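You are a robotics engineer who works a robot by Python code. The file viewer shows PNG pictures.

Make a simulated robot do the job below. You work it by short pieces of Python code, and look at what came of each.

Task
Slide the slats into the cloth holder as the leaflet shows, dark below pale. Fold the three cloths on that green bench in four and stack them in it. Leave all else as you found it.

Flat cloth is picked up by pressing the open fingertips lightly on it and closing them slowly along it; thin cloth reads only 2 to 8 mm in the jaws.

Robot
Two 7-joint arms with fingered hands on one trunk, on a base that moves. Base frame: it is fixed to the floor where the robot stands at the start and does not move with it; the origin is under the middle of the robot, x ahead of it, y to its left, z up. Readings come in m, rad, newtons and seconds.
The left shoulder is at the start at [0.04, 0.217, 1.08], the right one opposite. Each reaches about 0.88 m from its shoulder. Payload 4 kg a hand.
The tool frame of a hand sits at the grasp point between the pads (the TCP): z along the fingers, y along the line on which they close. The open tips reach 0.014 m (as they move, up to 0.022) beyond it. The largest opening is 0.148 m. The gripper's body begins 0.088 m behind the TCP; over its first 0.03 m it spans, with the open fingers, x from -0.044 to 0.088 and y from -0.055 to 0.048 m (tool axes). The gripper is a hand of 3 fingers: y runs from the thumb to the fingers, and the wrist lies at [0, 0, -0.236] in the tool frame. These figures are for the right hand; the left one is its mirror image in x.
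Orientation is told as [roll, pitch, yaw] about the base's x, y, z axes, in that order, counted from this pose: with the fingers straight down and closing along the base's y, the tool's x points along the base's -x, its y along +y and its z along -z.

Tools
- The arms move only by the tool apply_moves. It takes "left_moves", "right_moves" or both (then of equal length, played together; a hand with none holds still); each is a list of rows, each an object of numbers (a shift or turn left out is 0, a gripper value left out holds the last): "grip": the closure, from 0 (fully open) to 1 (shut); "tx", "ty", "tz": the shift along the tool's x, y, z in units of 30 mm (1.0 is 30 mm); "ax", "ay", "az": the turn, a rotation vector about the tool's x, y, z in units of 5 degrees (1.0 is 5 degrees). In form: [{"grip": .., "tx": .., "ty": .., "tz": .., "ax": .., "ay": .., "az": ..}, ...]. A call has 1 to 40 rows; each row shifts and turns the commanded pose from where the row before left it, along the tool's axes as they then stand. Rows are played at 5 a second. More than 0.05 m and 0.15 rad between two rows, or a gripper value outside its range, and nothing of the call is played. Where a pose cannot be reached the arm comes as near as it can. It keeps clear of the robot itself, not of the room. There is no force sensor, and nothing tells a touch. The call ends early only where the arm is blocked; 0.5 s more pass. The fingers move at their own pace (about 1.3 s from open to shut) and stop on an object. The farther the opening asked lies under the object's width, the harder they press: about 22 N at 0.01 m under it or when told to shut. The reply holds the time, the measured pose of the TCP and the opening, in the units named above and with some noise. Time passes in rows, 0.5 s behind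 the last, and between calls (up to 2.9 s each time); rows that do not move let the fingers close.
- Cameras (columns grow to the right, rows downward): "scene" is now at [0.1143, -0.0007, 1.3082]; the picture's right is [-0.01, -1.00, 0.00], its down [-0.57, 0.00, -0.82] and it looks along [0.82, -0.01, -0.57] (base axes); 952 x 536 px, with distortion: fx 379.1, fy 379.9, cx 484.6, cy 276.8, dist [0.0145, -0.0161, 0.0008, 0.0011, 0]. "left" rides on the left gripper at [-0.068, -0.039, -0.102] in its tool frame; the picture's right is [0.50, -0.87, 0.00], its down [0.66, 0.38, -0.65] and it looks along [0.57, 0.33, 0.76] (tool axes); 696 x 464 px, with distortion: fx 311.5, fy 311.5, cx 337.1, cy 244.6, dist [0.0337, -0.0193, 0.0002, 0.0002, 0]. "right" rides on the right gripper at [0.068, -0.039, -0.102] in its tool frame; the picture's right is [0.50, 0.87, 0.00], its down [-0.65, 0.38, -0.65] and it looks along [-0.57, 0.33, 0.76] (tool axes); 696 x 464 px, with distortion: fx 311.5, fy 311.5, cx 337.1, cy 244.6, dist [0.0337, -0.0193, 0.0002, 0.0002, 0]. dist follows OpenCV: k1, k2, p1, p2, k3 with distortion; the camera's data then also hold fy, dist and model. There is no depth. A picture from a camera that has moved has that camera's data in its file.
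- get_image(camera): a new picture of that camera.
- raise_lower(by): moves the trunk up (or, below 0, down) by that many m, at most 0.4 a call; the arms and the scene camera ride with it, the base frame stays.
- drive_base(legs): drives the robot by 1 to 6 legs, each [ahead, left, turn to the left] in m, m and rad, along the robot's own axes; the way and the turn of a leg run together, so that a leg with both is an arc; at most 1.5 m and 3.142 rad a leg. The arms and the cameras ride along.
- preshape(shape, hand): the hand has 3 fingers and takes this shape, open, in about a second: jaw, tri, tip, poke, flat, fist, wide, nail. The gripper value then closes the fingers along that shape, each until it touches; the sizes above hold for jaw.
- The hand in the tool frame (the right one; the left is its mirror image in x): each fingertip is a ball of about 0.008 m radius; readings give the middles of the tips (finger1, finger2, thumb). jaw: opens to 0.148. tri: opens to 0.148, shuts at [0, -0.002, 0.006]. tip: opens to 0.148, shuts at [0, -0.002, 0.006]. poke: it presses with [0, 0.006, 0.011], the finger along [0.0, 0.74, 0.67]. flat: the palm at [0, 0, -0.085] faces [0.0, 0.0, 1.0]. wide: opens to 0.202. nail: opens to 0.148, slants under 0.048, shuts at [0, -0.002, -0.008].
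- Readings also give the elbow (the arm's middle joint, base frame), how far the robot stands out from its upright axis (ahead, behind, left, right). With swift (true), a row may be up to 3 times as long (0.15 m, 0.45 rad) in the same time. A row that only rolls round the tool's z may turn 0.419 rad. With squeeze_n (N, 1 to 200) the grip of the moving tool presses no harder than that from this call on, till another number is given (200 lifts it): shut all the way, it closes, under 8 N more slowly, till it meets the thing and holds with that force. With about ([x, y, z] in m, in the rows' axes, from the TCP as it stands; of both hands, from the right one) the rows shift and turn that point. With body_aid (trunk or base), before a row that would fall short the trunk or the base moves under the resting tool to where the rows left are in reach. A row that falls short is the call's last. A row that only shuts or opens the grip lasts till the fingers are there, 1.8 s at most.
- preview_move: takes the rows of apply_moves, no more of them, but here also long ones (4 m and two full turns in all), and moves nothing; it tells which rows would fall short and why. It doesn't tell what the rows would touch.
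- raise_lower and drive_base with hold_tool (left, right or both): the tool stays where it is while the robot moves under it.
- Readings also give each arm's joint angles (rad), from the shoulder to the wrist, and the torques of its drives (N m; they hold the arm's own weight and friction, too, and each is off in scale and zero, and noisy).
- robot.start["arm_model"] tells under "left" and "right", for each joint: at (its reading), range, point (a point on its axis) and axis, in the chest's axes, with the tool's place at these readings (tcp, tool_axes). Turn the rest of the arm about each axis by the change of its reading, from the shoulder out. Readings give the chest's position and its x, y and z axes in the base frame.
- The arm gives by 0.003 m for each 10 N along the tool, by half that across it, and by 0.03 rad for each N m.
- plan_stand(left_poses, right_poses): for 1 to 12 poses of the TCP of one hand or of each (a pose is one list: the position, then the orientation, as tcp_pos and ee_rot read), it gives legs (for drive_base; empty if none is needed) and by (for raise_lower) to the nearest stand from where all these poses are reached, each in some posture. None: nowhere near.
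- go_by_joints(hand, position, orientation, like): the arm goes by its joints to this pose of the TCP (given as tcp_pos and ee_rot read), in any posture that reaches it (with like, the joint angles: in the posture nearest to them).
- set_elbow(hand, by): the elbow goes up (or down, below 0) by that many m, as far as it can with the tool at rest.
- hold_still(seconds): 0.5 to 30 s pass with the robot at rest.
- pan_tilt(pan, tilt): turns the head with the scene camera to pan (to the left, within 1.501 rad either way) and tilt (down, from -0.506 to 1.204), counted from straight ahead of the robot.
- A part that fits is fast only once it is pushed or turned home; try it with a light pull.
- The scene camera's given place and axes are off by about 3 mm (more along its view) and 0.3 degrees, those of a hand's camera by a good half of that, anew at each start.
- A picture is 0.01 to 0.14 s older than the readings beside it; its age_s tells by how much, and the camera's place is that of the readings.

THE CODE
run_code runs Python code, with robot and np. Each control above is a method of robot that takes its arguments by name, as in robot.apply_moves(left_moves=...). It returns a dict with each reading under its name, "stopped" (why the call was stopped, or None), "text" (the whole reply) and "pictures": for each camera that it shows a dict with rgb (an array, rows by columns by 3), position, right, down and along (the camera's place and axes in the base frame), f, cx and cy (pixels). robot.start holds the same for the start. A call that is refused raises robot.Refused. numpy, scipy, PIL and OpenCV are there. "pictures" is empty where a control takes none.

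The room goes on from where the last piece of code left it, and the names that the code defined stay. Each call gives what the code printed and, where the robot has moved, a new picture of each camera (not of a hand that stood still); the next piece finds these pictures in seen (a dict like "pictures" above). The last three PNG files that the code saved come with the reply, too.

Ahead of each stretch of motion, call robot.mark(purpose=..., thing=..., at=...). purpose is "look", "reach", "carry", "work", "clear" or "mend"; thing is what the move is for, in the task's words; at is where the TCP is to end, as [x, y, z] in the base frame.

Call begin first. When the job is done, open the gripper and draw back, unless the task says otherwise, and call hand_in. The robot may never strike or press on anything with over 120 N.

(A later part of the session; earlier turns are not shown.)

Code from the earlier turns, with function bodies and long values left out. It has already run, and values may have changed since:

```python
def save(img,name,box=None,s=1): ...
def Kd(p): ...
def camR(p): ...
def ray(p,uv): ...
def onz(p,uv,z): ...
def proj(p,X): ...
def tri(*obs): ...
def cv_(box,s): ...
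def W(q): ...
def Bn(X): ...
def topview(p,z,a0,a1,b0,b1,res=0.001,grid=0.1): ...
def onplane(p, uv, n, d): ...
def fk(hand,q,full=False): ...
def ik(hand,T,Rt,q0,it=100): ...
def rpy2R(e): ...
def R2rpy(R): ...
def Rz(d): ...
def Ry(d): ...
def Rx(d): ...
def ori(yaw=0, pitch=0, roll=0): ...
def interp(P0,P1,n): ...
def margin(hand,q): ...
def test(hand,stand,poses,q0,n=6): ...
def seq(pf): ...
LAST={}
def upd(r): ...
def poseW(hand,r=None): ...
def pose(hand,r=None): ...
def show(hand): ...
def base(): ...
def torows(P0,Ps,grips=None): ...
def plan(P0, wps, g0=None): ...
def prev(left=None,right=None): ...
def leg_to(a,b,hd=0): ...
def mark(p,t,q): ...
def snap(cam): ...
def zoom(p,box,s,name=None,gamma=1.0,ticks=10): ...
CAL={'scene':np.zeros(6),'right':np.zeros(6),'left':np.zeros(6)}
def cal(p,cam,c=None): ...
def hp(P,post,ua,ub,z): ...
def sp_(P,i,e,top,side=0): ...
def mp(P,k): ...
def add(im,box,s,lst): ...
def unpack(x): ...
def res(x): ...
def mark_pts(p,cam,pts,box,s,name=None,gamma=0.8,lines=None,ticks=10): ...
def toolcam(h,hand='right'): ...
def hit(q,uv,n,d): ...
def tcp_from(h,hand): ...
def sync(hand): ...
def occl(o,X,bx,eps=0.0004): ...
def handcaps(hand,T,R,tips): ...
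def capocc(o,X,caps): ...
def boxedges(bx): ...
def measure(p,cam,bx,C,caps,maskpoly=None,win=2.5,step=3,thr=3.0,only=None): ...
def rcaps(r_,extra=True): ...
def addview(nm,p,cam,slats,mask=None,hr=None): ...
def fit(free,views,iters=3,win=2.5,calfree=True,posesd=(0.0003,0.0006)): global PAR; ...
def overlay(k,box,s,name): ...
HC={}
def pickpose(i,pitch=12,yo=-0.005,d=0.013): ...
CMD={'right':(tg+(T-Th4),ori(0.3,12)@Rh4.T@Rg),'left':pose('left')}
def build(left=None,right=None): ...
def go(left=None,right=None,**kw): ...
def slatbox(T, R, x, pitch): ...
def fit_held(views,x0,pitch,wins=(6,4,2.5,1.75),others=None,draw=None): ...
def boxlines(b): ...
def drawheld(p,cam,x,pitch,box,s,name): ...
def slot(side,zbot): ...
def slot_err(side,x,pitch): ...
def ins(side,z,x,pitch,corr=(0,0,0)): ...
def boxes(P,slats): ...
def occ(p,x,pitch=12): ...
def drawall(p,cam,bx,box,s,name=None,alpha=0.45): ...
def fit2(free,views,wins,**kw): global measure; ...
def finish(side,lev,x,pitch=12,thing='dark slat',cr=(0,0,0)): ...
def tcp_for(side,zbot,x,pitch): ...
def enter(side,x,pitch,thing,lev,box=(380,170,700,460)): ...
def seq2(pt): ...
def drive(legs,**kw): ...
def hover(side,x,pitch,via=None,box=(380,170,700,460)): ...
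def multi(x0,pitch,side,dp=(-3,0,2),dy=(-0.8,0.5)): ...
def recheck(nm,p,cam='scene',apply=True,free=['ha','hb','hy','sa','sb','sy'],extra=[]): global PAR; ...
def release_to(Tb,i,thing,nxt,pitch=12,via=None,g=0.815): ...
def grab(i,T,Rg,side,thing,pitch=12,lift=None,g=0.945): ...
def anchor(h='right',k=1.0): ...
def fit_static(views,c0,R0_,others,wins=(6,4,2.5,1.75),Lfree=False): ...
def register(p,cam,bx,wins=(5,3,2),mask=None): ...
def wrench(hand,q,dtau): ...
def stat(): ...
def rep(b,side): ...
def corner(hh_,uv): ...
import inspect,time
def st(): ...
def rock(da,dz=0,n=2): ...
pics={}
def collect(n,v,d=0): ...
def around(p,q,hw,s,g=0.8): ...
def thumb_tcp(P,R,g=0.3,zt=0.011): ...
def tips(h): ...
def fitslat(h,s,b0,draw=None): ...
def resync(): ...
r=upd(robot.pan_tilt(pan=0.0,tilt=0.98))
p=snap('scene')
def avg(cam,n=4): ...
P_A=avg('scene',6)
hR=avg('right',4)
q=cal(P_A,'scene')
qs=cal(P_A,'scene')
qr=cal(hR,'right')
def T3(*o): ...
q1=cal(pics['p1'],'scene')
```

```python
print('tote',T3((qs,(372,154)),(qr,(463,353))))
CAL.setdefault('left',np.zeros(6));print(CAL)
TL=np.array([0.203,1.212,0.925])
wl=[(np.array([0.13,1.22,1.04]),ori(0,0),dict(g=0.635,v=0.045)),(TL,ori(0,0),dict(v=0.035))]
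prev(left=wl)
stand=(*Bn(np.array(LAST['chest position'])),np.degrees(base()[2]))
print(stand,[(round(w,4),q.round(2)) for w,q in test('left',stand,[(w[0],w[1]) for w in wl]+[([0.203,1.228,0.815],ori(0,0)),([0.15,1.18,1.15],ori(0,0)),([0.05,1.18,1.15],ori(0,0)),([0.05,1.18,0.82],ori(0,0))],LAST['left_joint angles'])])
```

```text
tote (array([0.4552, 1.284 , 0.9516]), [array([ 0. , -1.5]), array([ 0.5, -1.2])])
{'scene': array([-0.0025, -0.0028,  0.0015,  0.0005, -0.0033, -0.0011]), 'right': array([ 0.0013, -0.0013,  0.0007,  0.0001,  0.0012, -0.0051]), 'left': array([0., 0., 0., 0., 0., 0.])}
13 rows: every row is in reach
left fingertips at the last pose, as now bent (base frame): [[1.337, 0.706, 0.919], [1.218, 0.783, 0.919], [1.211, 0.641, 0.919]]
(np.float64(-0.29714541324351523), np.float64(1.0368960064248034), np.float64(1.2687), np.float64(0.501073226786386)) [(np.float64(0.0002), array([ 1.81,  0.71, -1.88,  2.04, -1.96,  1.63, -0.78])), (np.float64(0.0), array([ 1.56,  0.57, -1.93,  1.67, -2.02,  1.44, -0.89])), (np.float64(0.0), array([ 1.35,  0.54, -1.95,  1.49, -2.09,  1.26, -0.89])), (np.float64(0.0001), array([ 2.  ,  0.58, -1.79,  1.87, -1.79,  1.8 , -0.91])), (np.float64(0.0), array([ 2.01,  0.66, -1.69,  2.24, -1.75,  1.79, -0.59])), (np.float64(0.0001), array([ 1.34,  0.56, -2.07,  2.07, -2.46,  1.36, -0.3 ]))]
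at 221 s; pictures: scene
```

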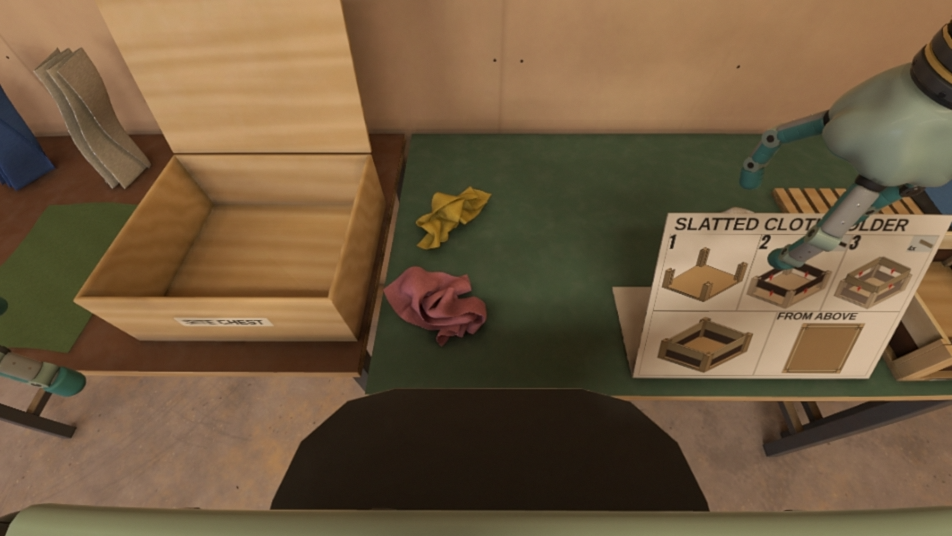

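```python
mark('reach','pink cloth',(0.203,1.228,0.815))
r=go(left=wl)
hL=avg('left',3);ql=cal(hL,'left')
save(hL['rgb'],'a.png',s=2)
print(Bn(np.array(LAST['left_elbow'])),tips('left').round(4))
print([proj(ql,W(x)).round(1) for x in([0.209,1.255,0.803],[0.2523,1.0833,0.801],[0.087,1.126,0.803])])
```

```text
left [0.2044 1.2109 0.9238] [0.03 0.1  0.  ] gap 0.0536 q [ 1.45  0.61 -1.73  1.7  -2.18  1.62 -0.95]
   err mm [ 1.4 -1.1 -1.2] deg [0.03 0.1  0.  ]
[0.0513 1.4397 1.2272] [[0.2338 1.228  0.9181]
 [0.1748 1.2279 0.9173]
 [0.2043 1.1755 0.918 ]]
[array([282.3, 145.6]), array([ 515.6, -101.1]), array([497.8, 193.3])]
at 225 s; pictures: scene, left, a.png
```

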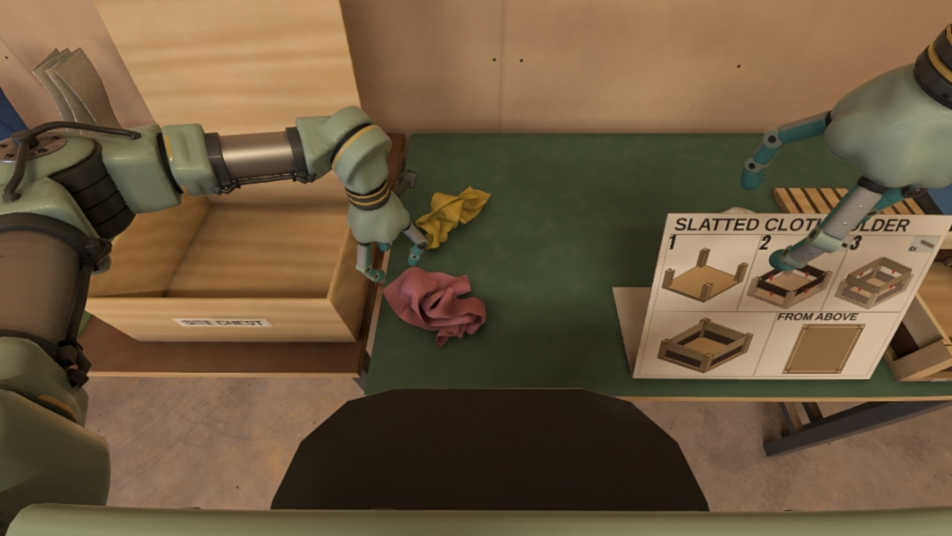

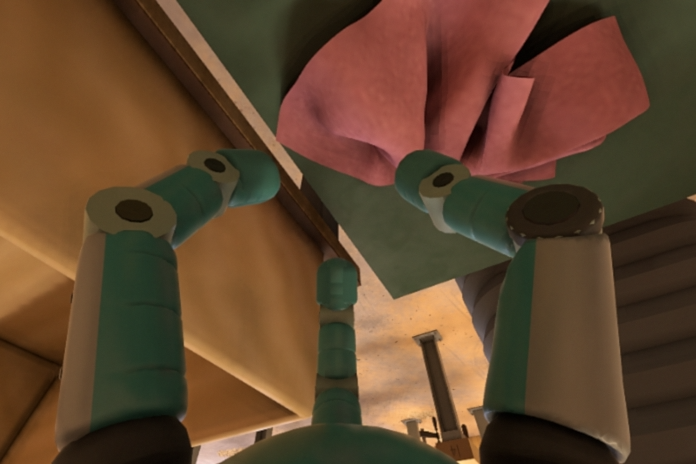

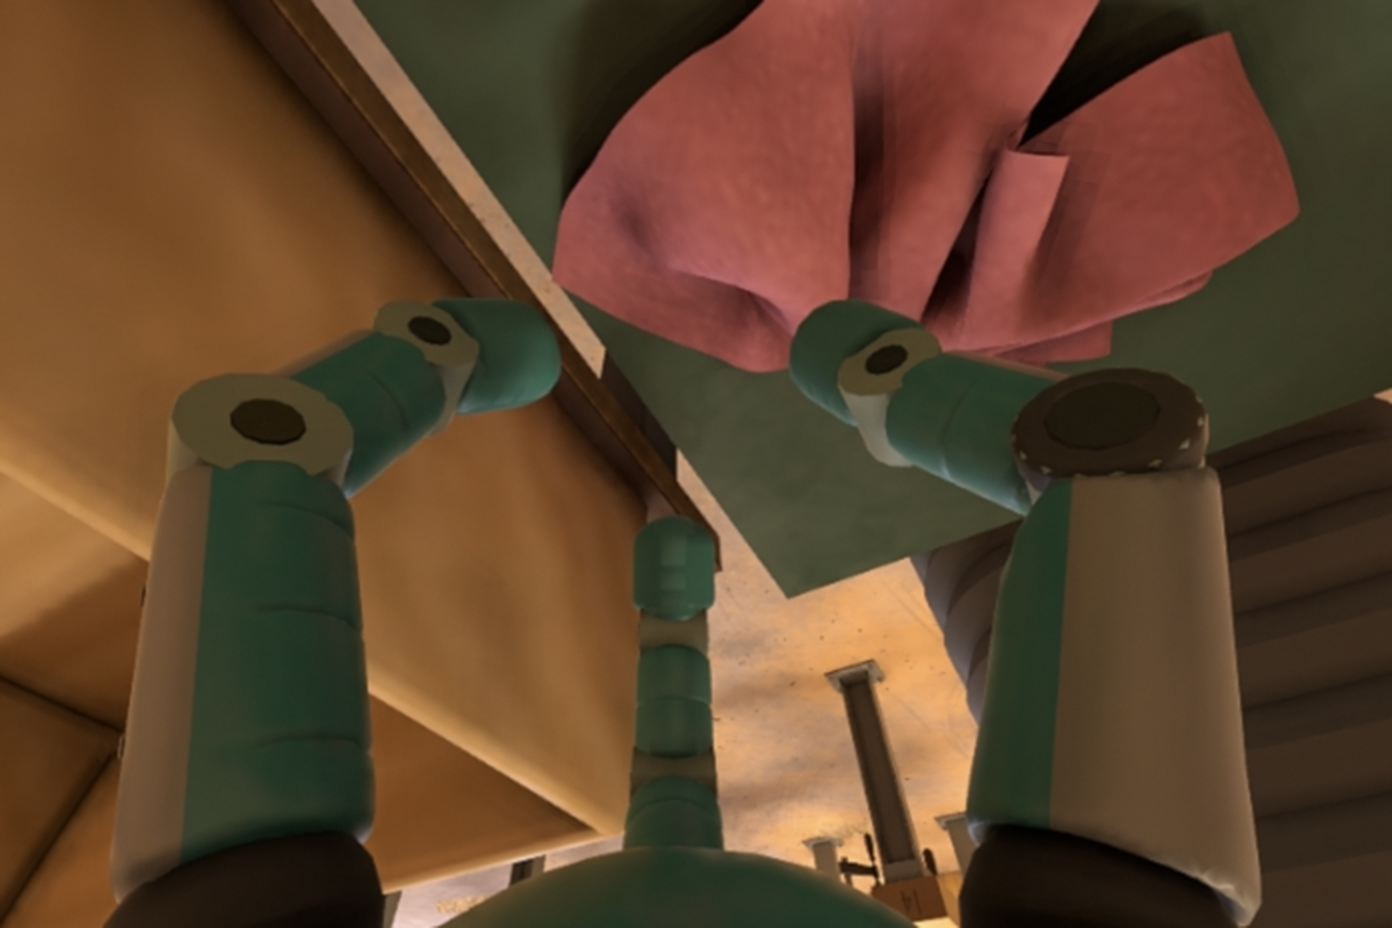

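```python
print('C1',T3((qs,(383,290)),(ql,(276.8,139.5))))
print('tblcorner',Bn(onz(ql,(394,298.5),0.801)),Bn(onz(qs,(366,393),0.801)))
print('r',T3((qs,(473,333)),(ql,(649,105))),T3((qs,(462,336.5)),(ql,(555,177))))
tv=topview(ql,0.803,0.05,0.3,1.05,1.3,0.0004,0.05);tv2=topview(qs,0.803,0.05,0.3,1.05,1.3,0.0004,0.05)
save(np.hstack([tv,(255*(tv2/255.)**0.7).astype(np.uint8)]),'a.png')
print(LAST['left_joint torques'])
```

```text
C1 (array([0.2131, 1.2576, 0.7967]), [array([-0.2, -0.1]), array([ 0.6, -0.4])])
tblcorner [0.0021 1.254  0.801 ] [-0.0017  1.2514  0.801 ]
r (array([0.1151, 1.052 , 0.821 ]), [array([ 7.6, -4.7]), array([-30.3,  21.1])]) (array([0.0967, 1.0889, 0.8215]), [array([-1.4,  0.5]), array([ 4.1, -2.5])])
[19.3, -0.5, 6.93, -1.2, 0.09, -0.11, 0.16]
at 225 s; pictures: a.png
```

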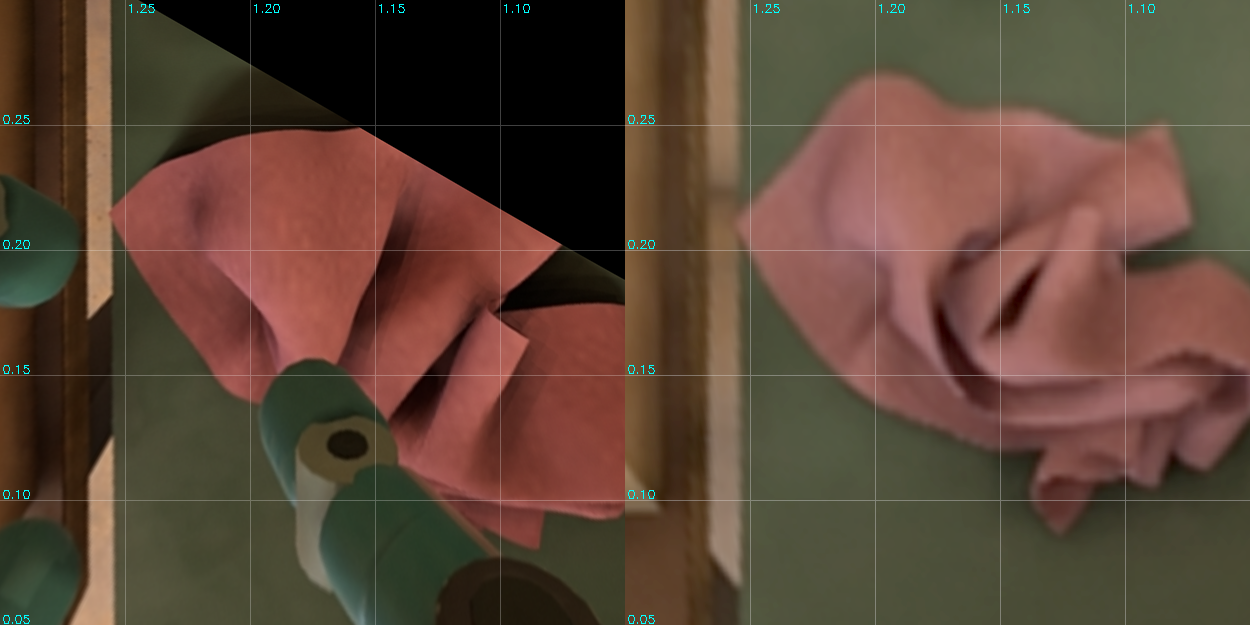

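```python
def frc(h,tau0):
    return wrench(h,LAST[h+'_joint angles'],np.array(LAST[h+'_joint torques'])-tau0)[0]
TL=np.array([0.207,1.2295,0.8165])
r=go(left=[(TL+[0,-0.002,0.03],ori(0,0),dict(v=0.035)),(TL,ori(0,0),dict(n=3))])
tau0=np.array([19.3,-0.5,6.93,-1.2,0.09,-0.11,0.16])
print(tips('left').round(4),LAST['left_joint torques'],LAST['left_fingertips'])
save(HC['left']['rgb'],'a.png',s=2)
```

```text
left [0.2088 1.2266 0.8158] [-0.07  0.18 -0.06] gap 0.0536 q [ 1.25  0.57 -1.76  1.51 -2.24  1.42 -0.97]
   err mm [ 1.8 -2.9 -0.7] deg [-0.07  0.18 -0.06]
[[0.2382 1.2436 0.81  ]
 [0.1792 1.2436 0.8092]
 [0.2087 1.1911 0.81  ]] [18.59, 0.47, 6.28, -0.56, -0.02, -0.14, 0.13] [[-0.0294, 0.0171, 0.0057], [0.0296, 0.017, 0.0066], [0.0001, -0.0354, 0.0058]]
at 227 s; pictures: scene, left, a.png
```

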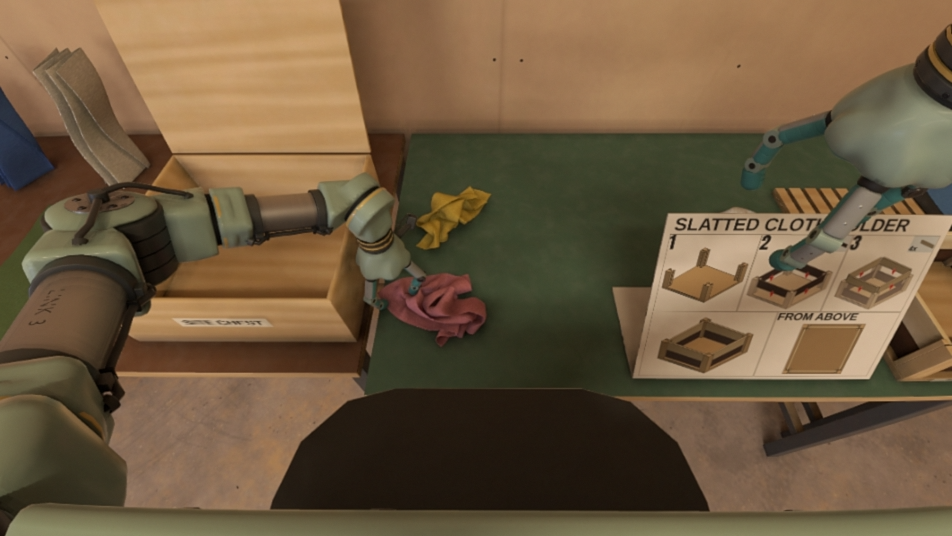

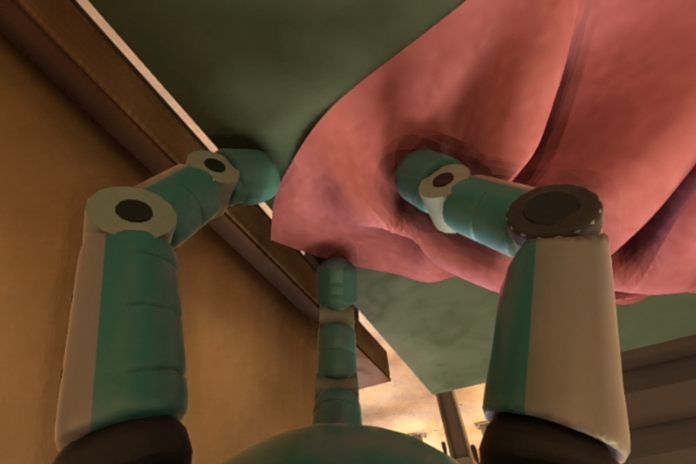

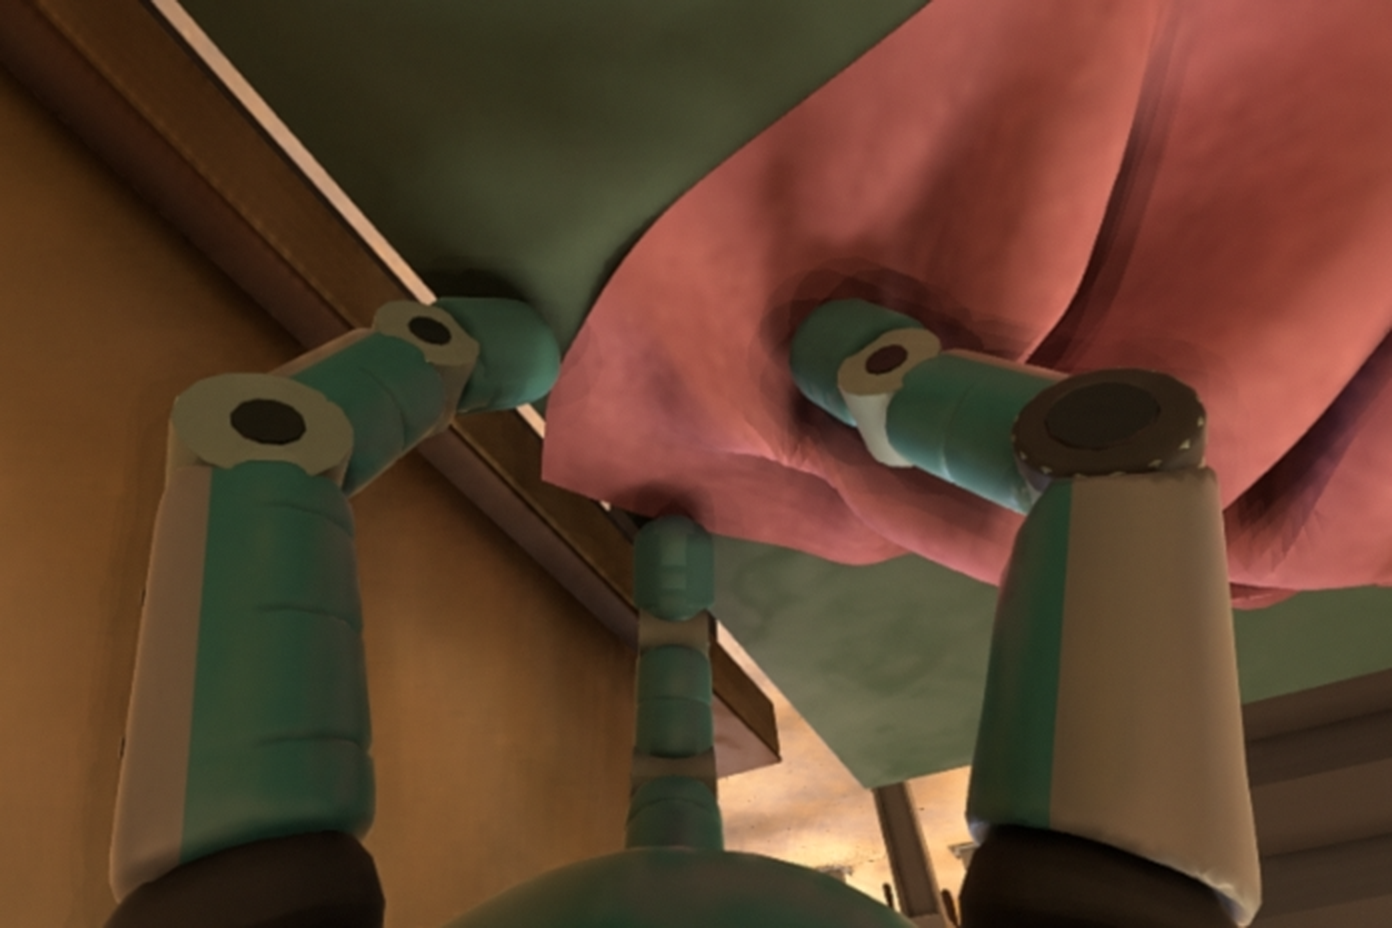

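```python
r=go(left=[(TL+[0,0.002,-0.002],None,dict(n=1)),(None,None,dict(n=7,g=1.0)),(None,None,dict(n=1))])
print(tips('left').round(4),LAST['left_joint torques'],LAST['left_fingertips'])
save(HC['left']['rgb'],'a.png',s=2)
```

```text
left [0.2081 1.2306 0.8142] [0.01 0.05 0.  ] gap 0.0182 q [ 1.25  0.58 -1.76  1.51 -2.24  1.42 -0.98]
   err mm [ 1.1 -0.9 -0.3] deg [0.01 0.05 0.  ]
[[0.2142 1.2346 0.8133]
 [0.2038 1.2335 0.8144]
 [0.2077 1.2189 0.8105]] [18.81, 0.62, 6.04, -0.78, 0.08, 0.02, 0.16] [[-0.0061, 0.004, 0.0009], [0.0043, 0.0029, -0.0002], [0.0004, -0.0117, 0.0037]]
at 229 s; pictures: scene, left, a.png
```

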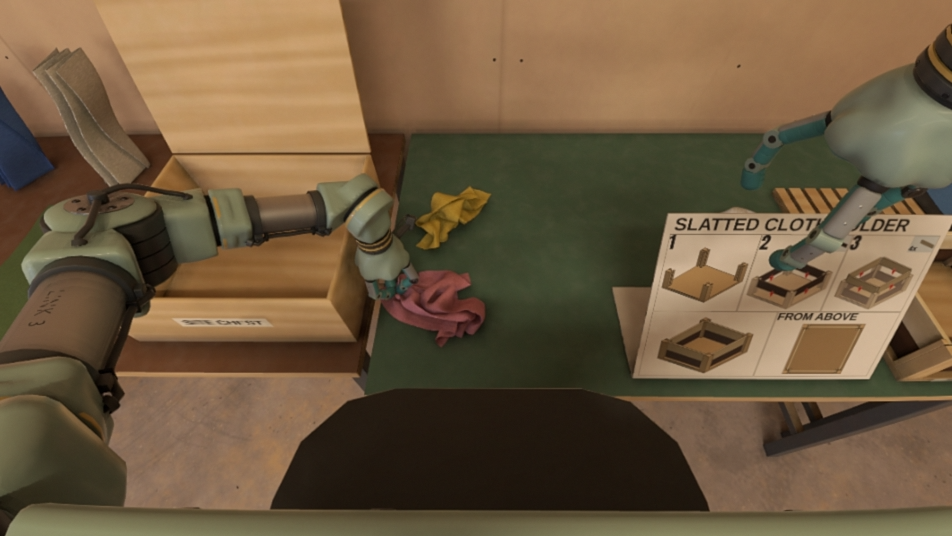

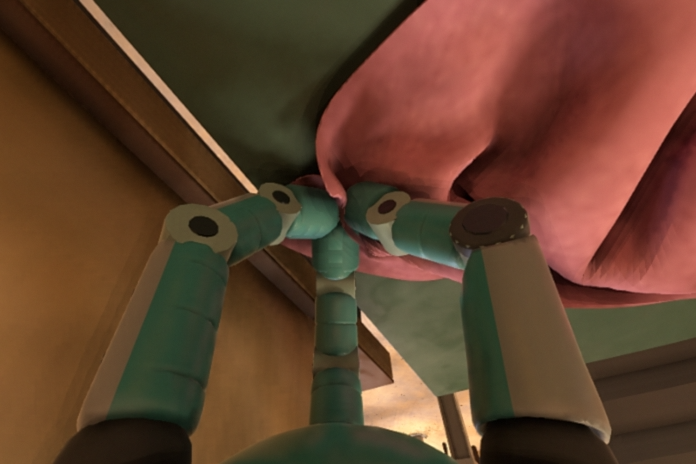

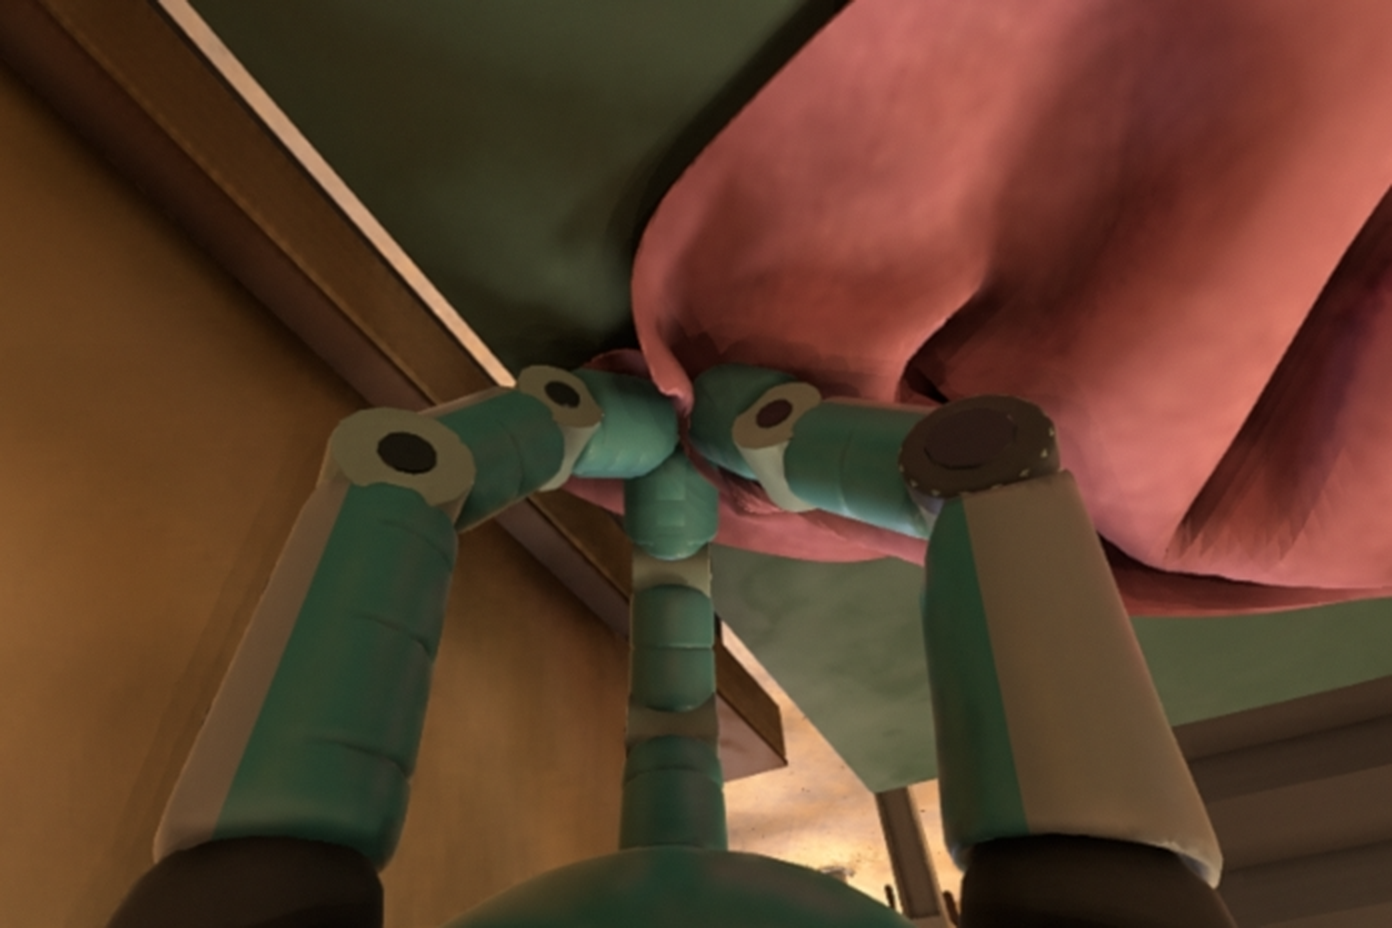

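```python
mark('work','pink cloth',(0.2,1.17,0.95))
r=go(left=[(np.array([0.207,1.222,0.85]),None,dict(n=3)),(np.array([0.2,1.17,0.95]),None,dict(v=0.025))])
print(LAST['left_fingertips'])
def views(box=(300,150,680,400),s=4,g=0.75):
    global SC
    SC=avg('scene',3);zoom(SC,box,s,'a.png',g,20)
views()
```

```text
left [0.1998 1.1695 0.9493] [-0.1   0.05  0.  ] gap 0.017 q [ 1.5   0.52 -1.73  1.71 -2.16  1.66 -0.88]
   err mm [-0.2 -0.5 -0.7] deg [-0.1   0.05  0.  ]
[[-0.0059, 0.0047, 0.0023], [0.0043, 0.0029, -0.0002], [0.0004, -0.0117, 0.0037]]
at 232 s; pictures: scene, left, a.png
```

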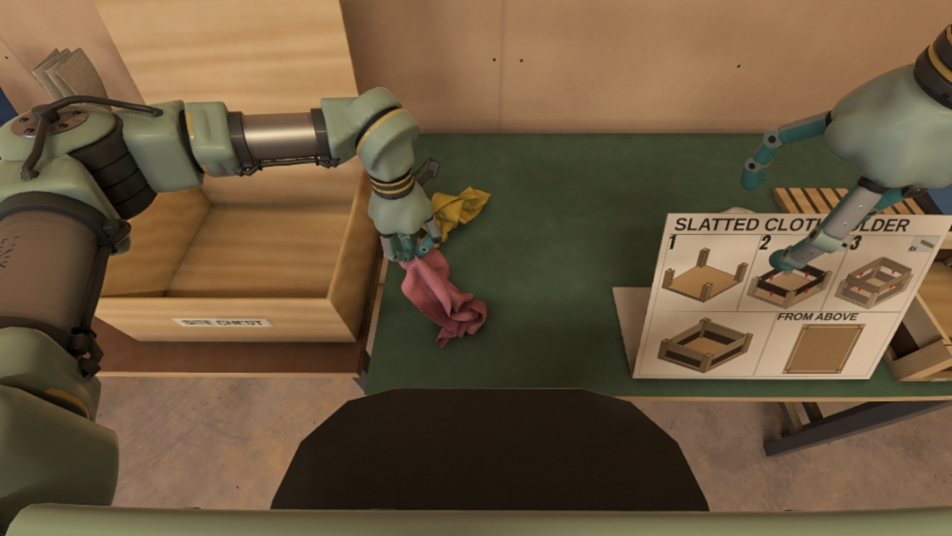

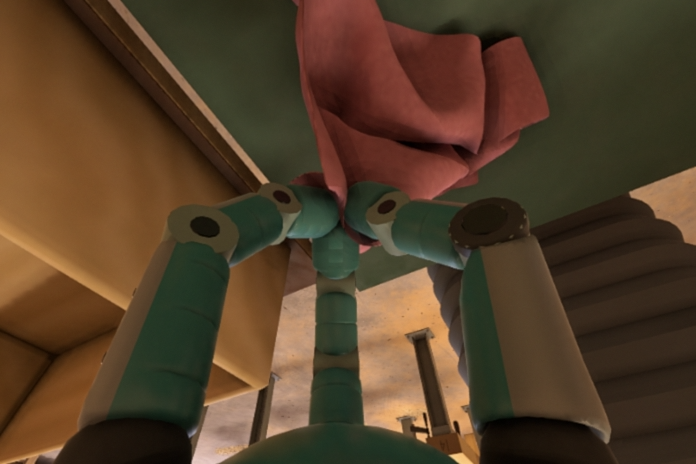

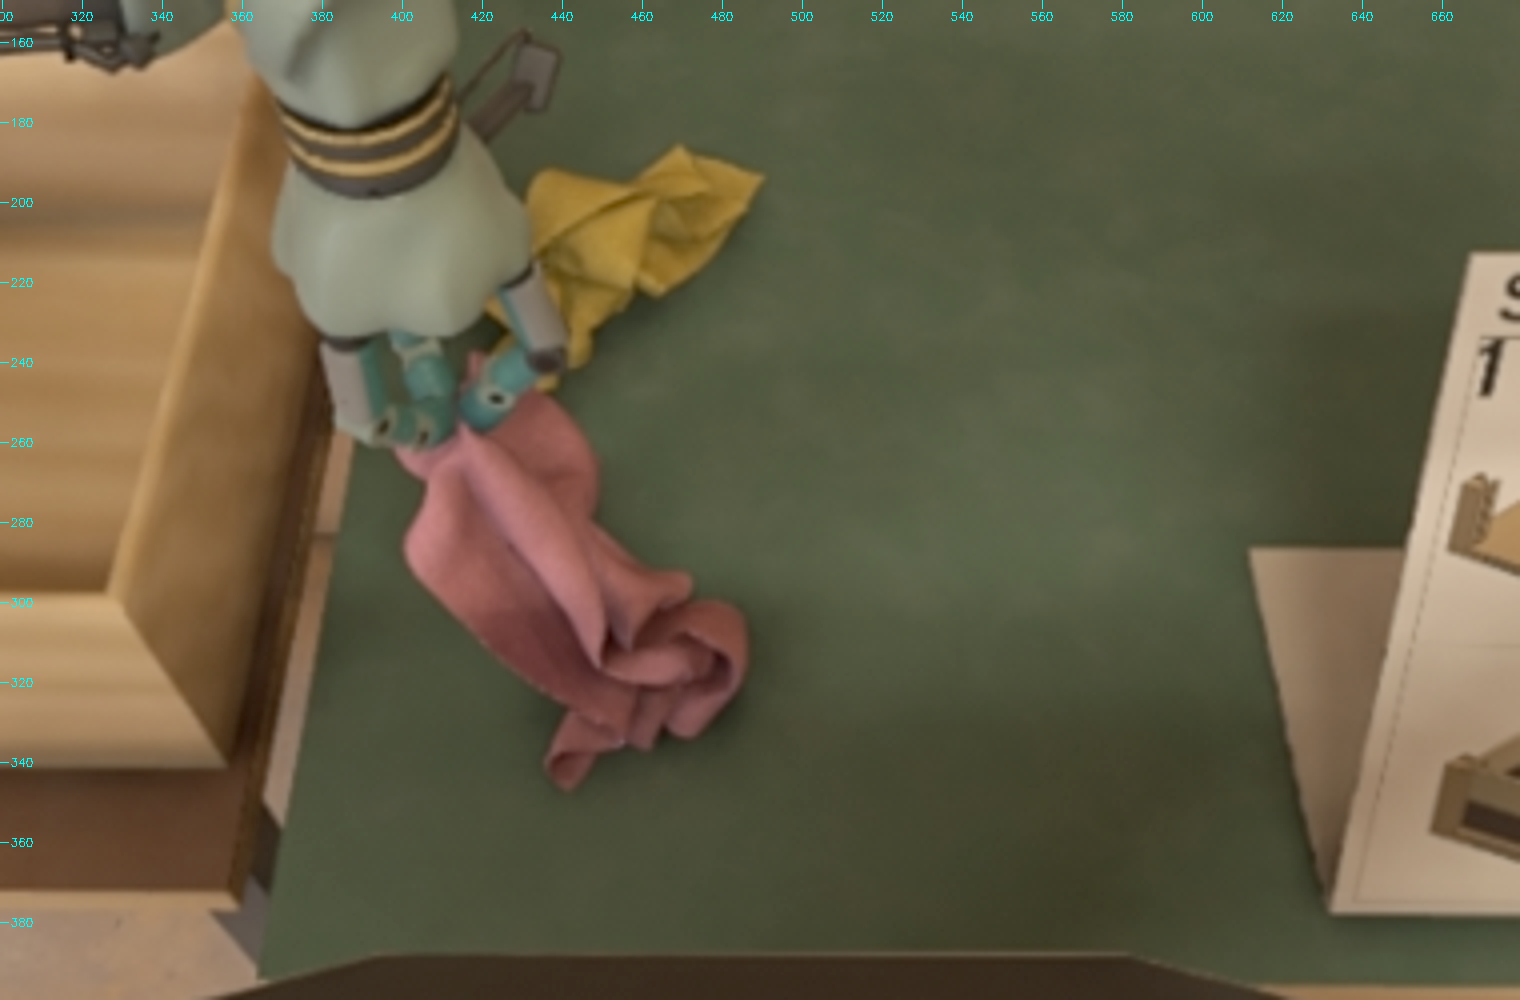

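```python
wl=[(np.array([0.22,1.06,1.20]),ori(0,15),dict(v=0.035))]
prev(left=wl)
mark('work','pink cloth',wl[-1][0])
r=go(left=wl)
print(LAST['left_fingertips'],Bn(np.array(LAST['left_elbow'])))
views((330,100,640,400),4)
hR=avg('right',3);save(hR['rgb'],'b.png',s=2)
```

```text
8 rows: every row is in reach
left fingertips at the last pose, as now bent (base frame): [[1.194, 0.573, 1.199], [1.185, 0.578, 1.199], [1.182, 0.564, 1.197]]
left [0.2214 1.0571 1.1994] [  0.07 -15.29   0.1 ] gap 0.017 q [ 1.95  0.27 -1.58  1.63 -2.08  1.92 -0.84]
   err mm [ 1.4 -2.9 -0.6] deg [ 0.07 -0.29  0.12]
[[-0.0059, 0.0047, 0.0023], [0.0043, 0.0029, -0.0002], [0.0004, -0.0117, 0.0037]] [0.0729 1.3243 1.3997]
at 239 s; pictures: scene, left, a.png, b.png
```

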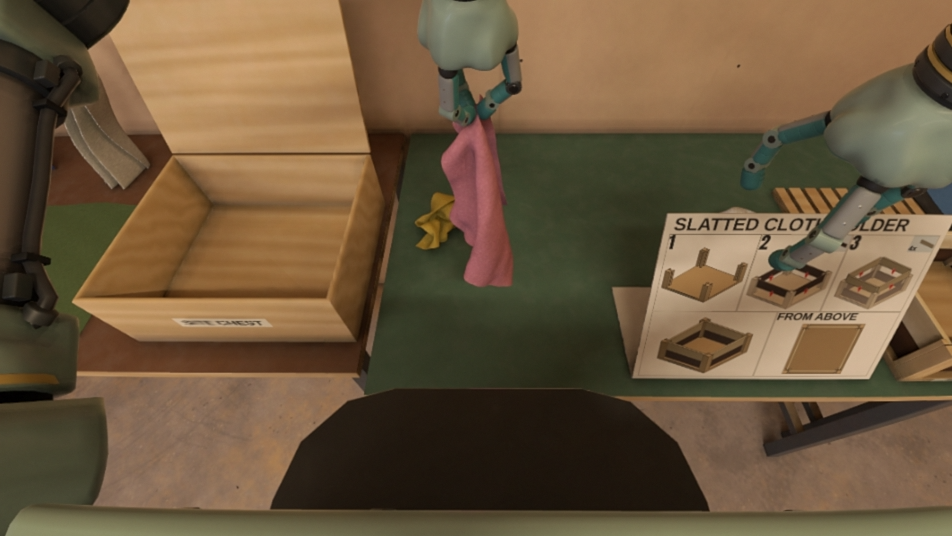

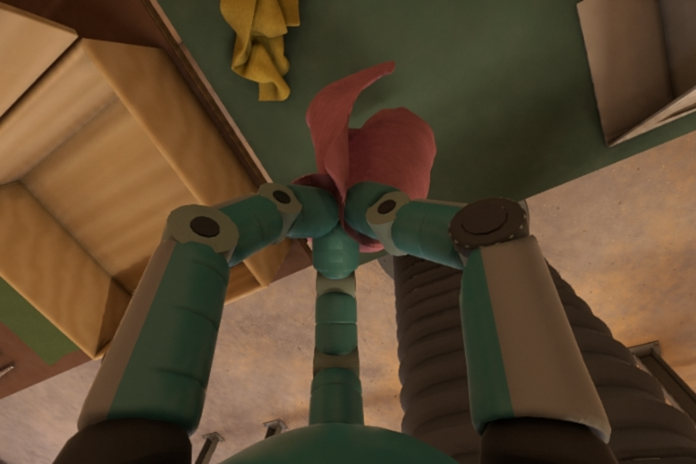

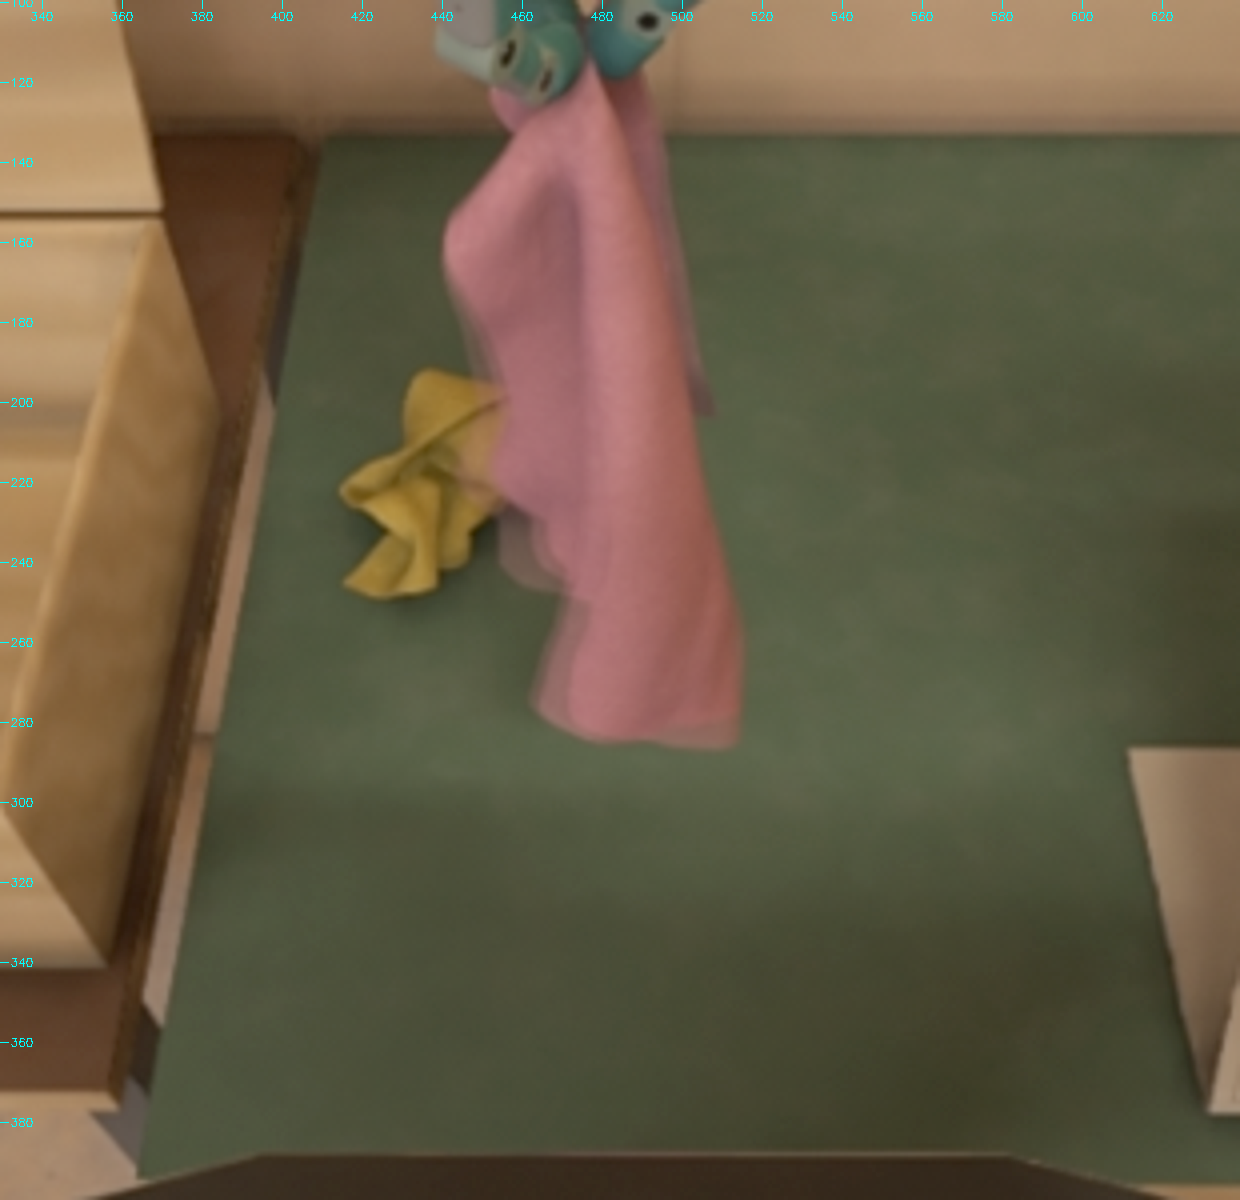

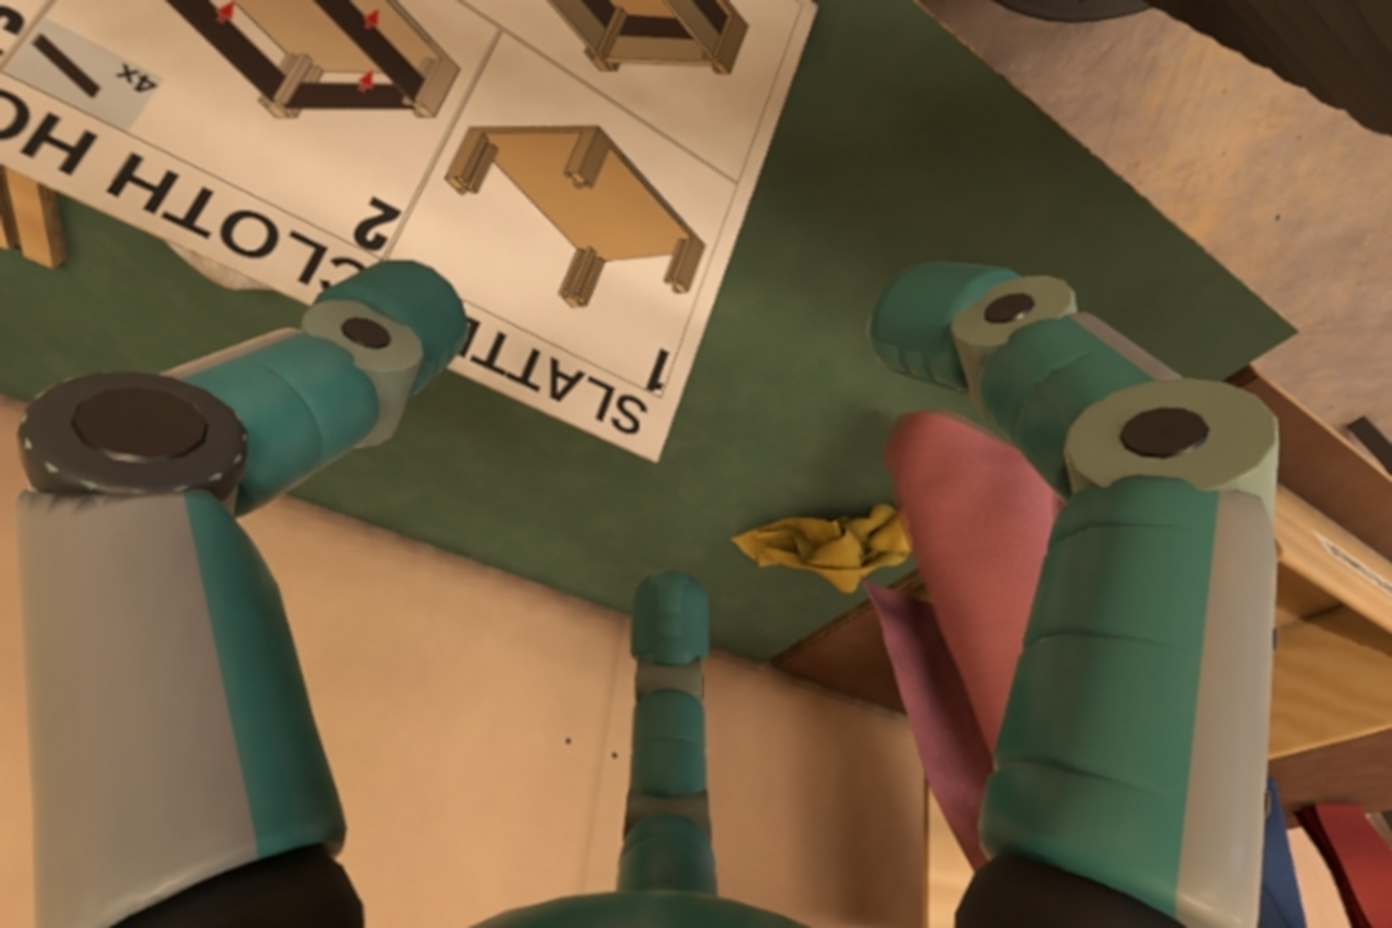

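```python
def three(n=1):
    global SC,HL,HR,qs,ql,qr
    SC,HL,HR=avg('scene',n),avg('left',n),avg('right',n);qs,ql,qr=cal(SC,'scene'),cal(HL,'left'),cal(HR,'right')
three()
zoom(SC,(410,90,560,300),5,'a.png',0.75,10);zoom(HL,(260,30,480,270),4,'b.png',0.7,20);zoom(HR,(400,180,560,450),4,'c.png',0.7,20)
```

```text
at 240 s; pictures: a.png, b.png, c.png
```

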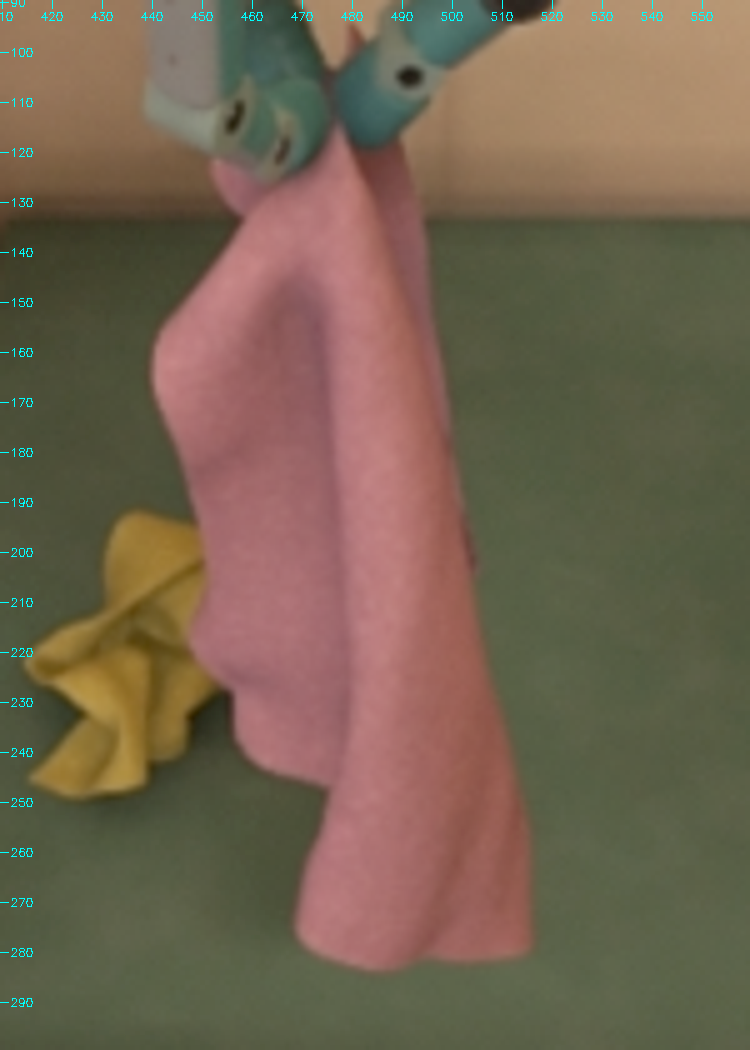

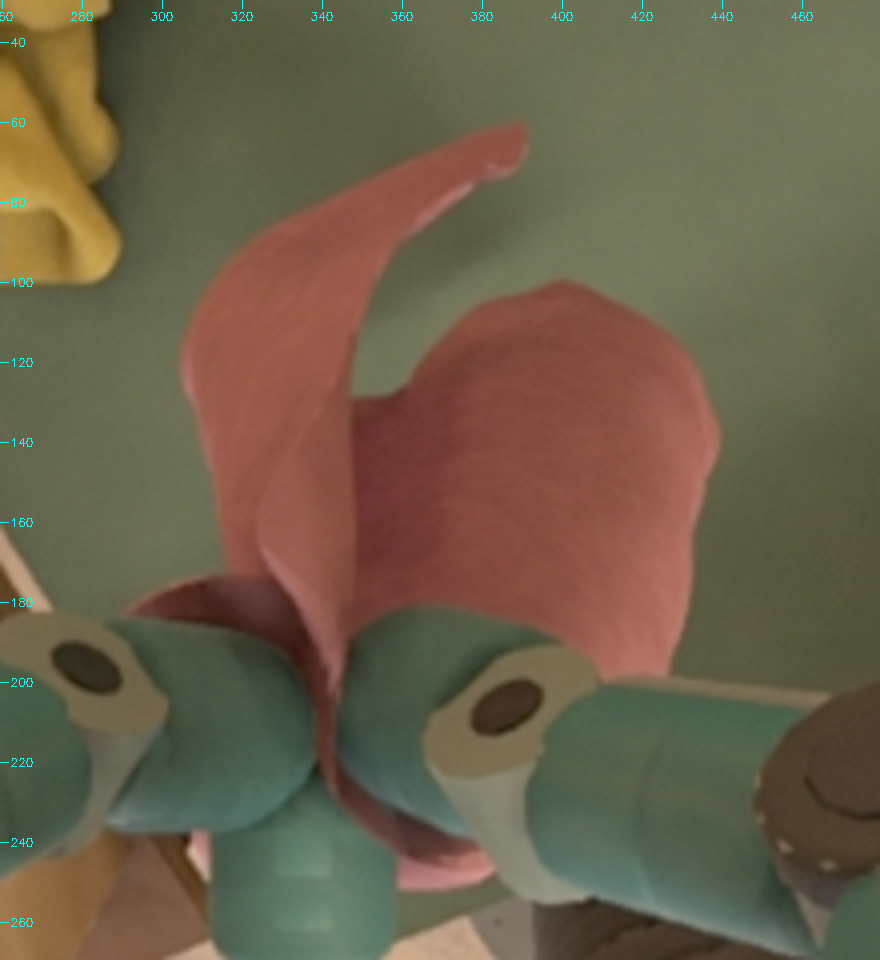

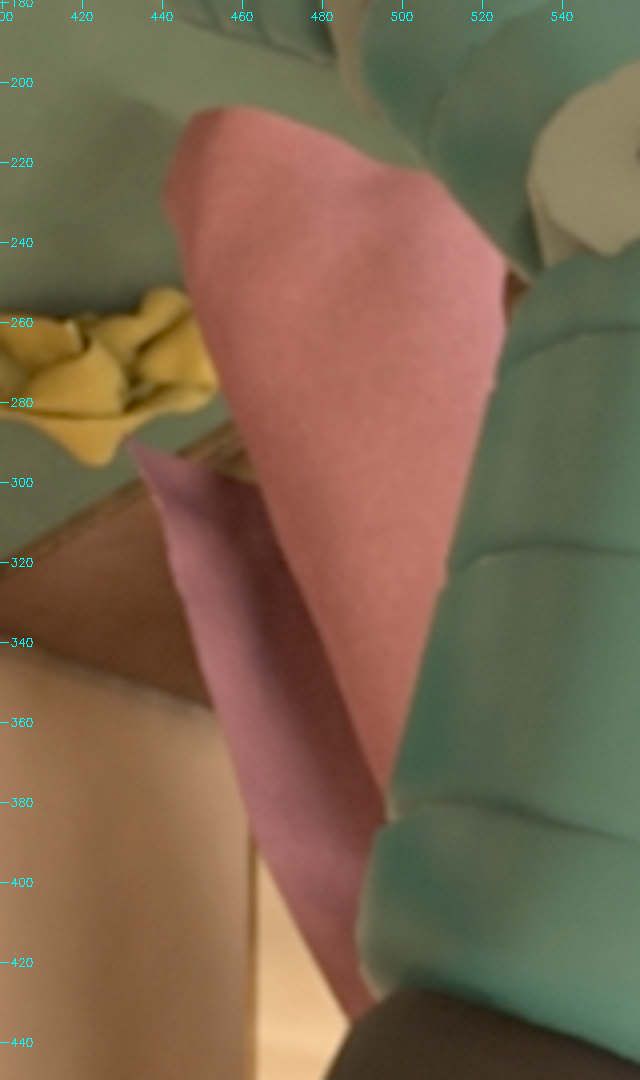

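```python
print('C2',T3((ql,(390,60)),(qr,(430.5,289))),T3((qs,(504.5,205)),(ql,(390,60)),(qr,(430.5,289))))
print('low',T3((ql,(400,100)),(qr,(440,229))),T3((qs,(516,280)),(qr,(452,207))),T3((ql,(439,138)),(qr,(452,207))))
print('edge2',T3((ql,(306,122)),(qr,(464,301))))
print(Bn(ql['position']),Bn(qr['position']))
```

```text
C2 (array([0.2714, 1.0082, 0.9925]), [array([-0.3,  1.4]), array([-0.7,  0.1])]) (array([0.2712, 1.009 , 0.9902]), [array([ 0.4, -1.2]), array([-1.1,  2.2]), array([-0.4, -1. ])])
low (array([0.2321, 1.011 , 0.8912]), [array([-0.1,  0.3]), array([-0.2,  0. ])]) (array([0.1801, 0.9872, 0.8951]), [array([-0.2, -1.8]), array([ 1., -2.])]) (array([0.1756, 0.9843, 0.9052]), [array([ 1.2, -3.5]), array([ 2.9, -0.3])])
edge2 (array([0.2714, 1.0972, 0.9805]), [array([ 1.9, -9.3]), array([5.8, 0.2])])
[0.2601 1.0185 1.3153] [-0.0184  0.6959  1.277 ]
at 240 s; pictures: none, as the robot has not moved
```

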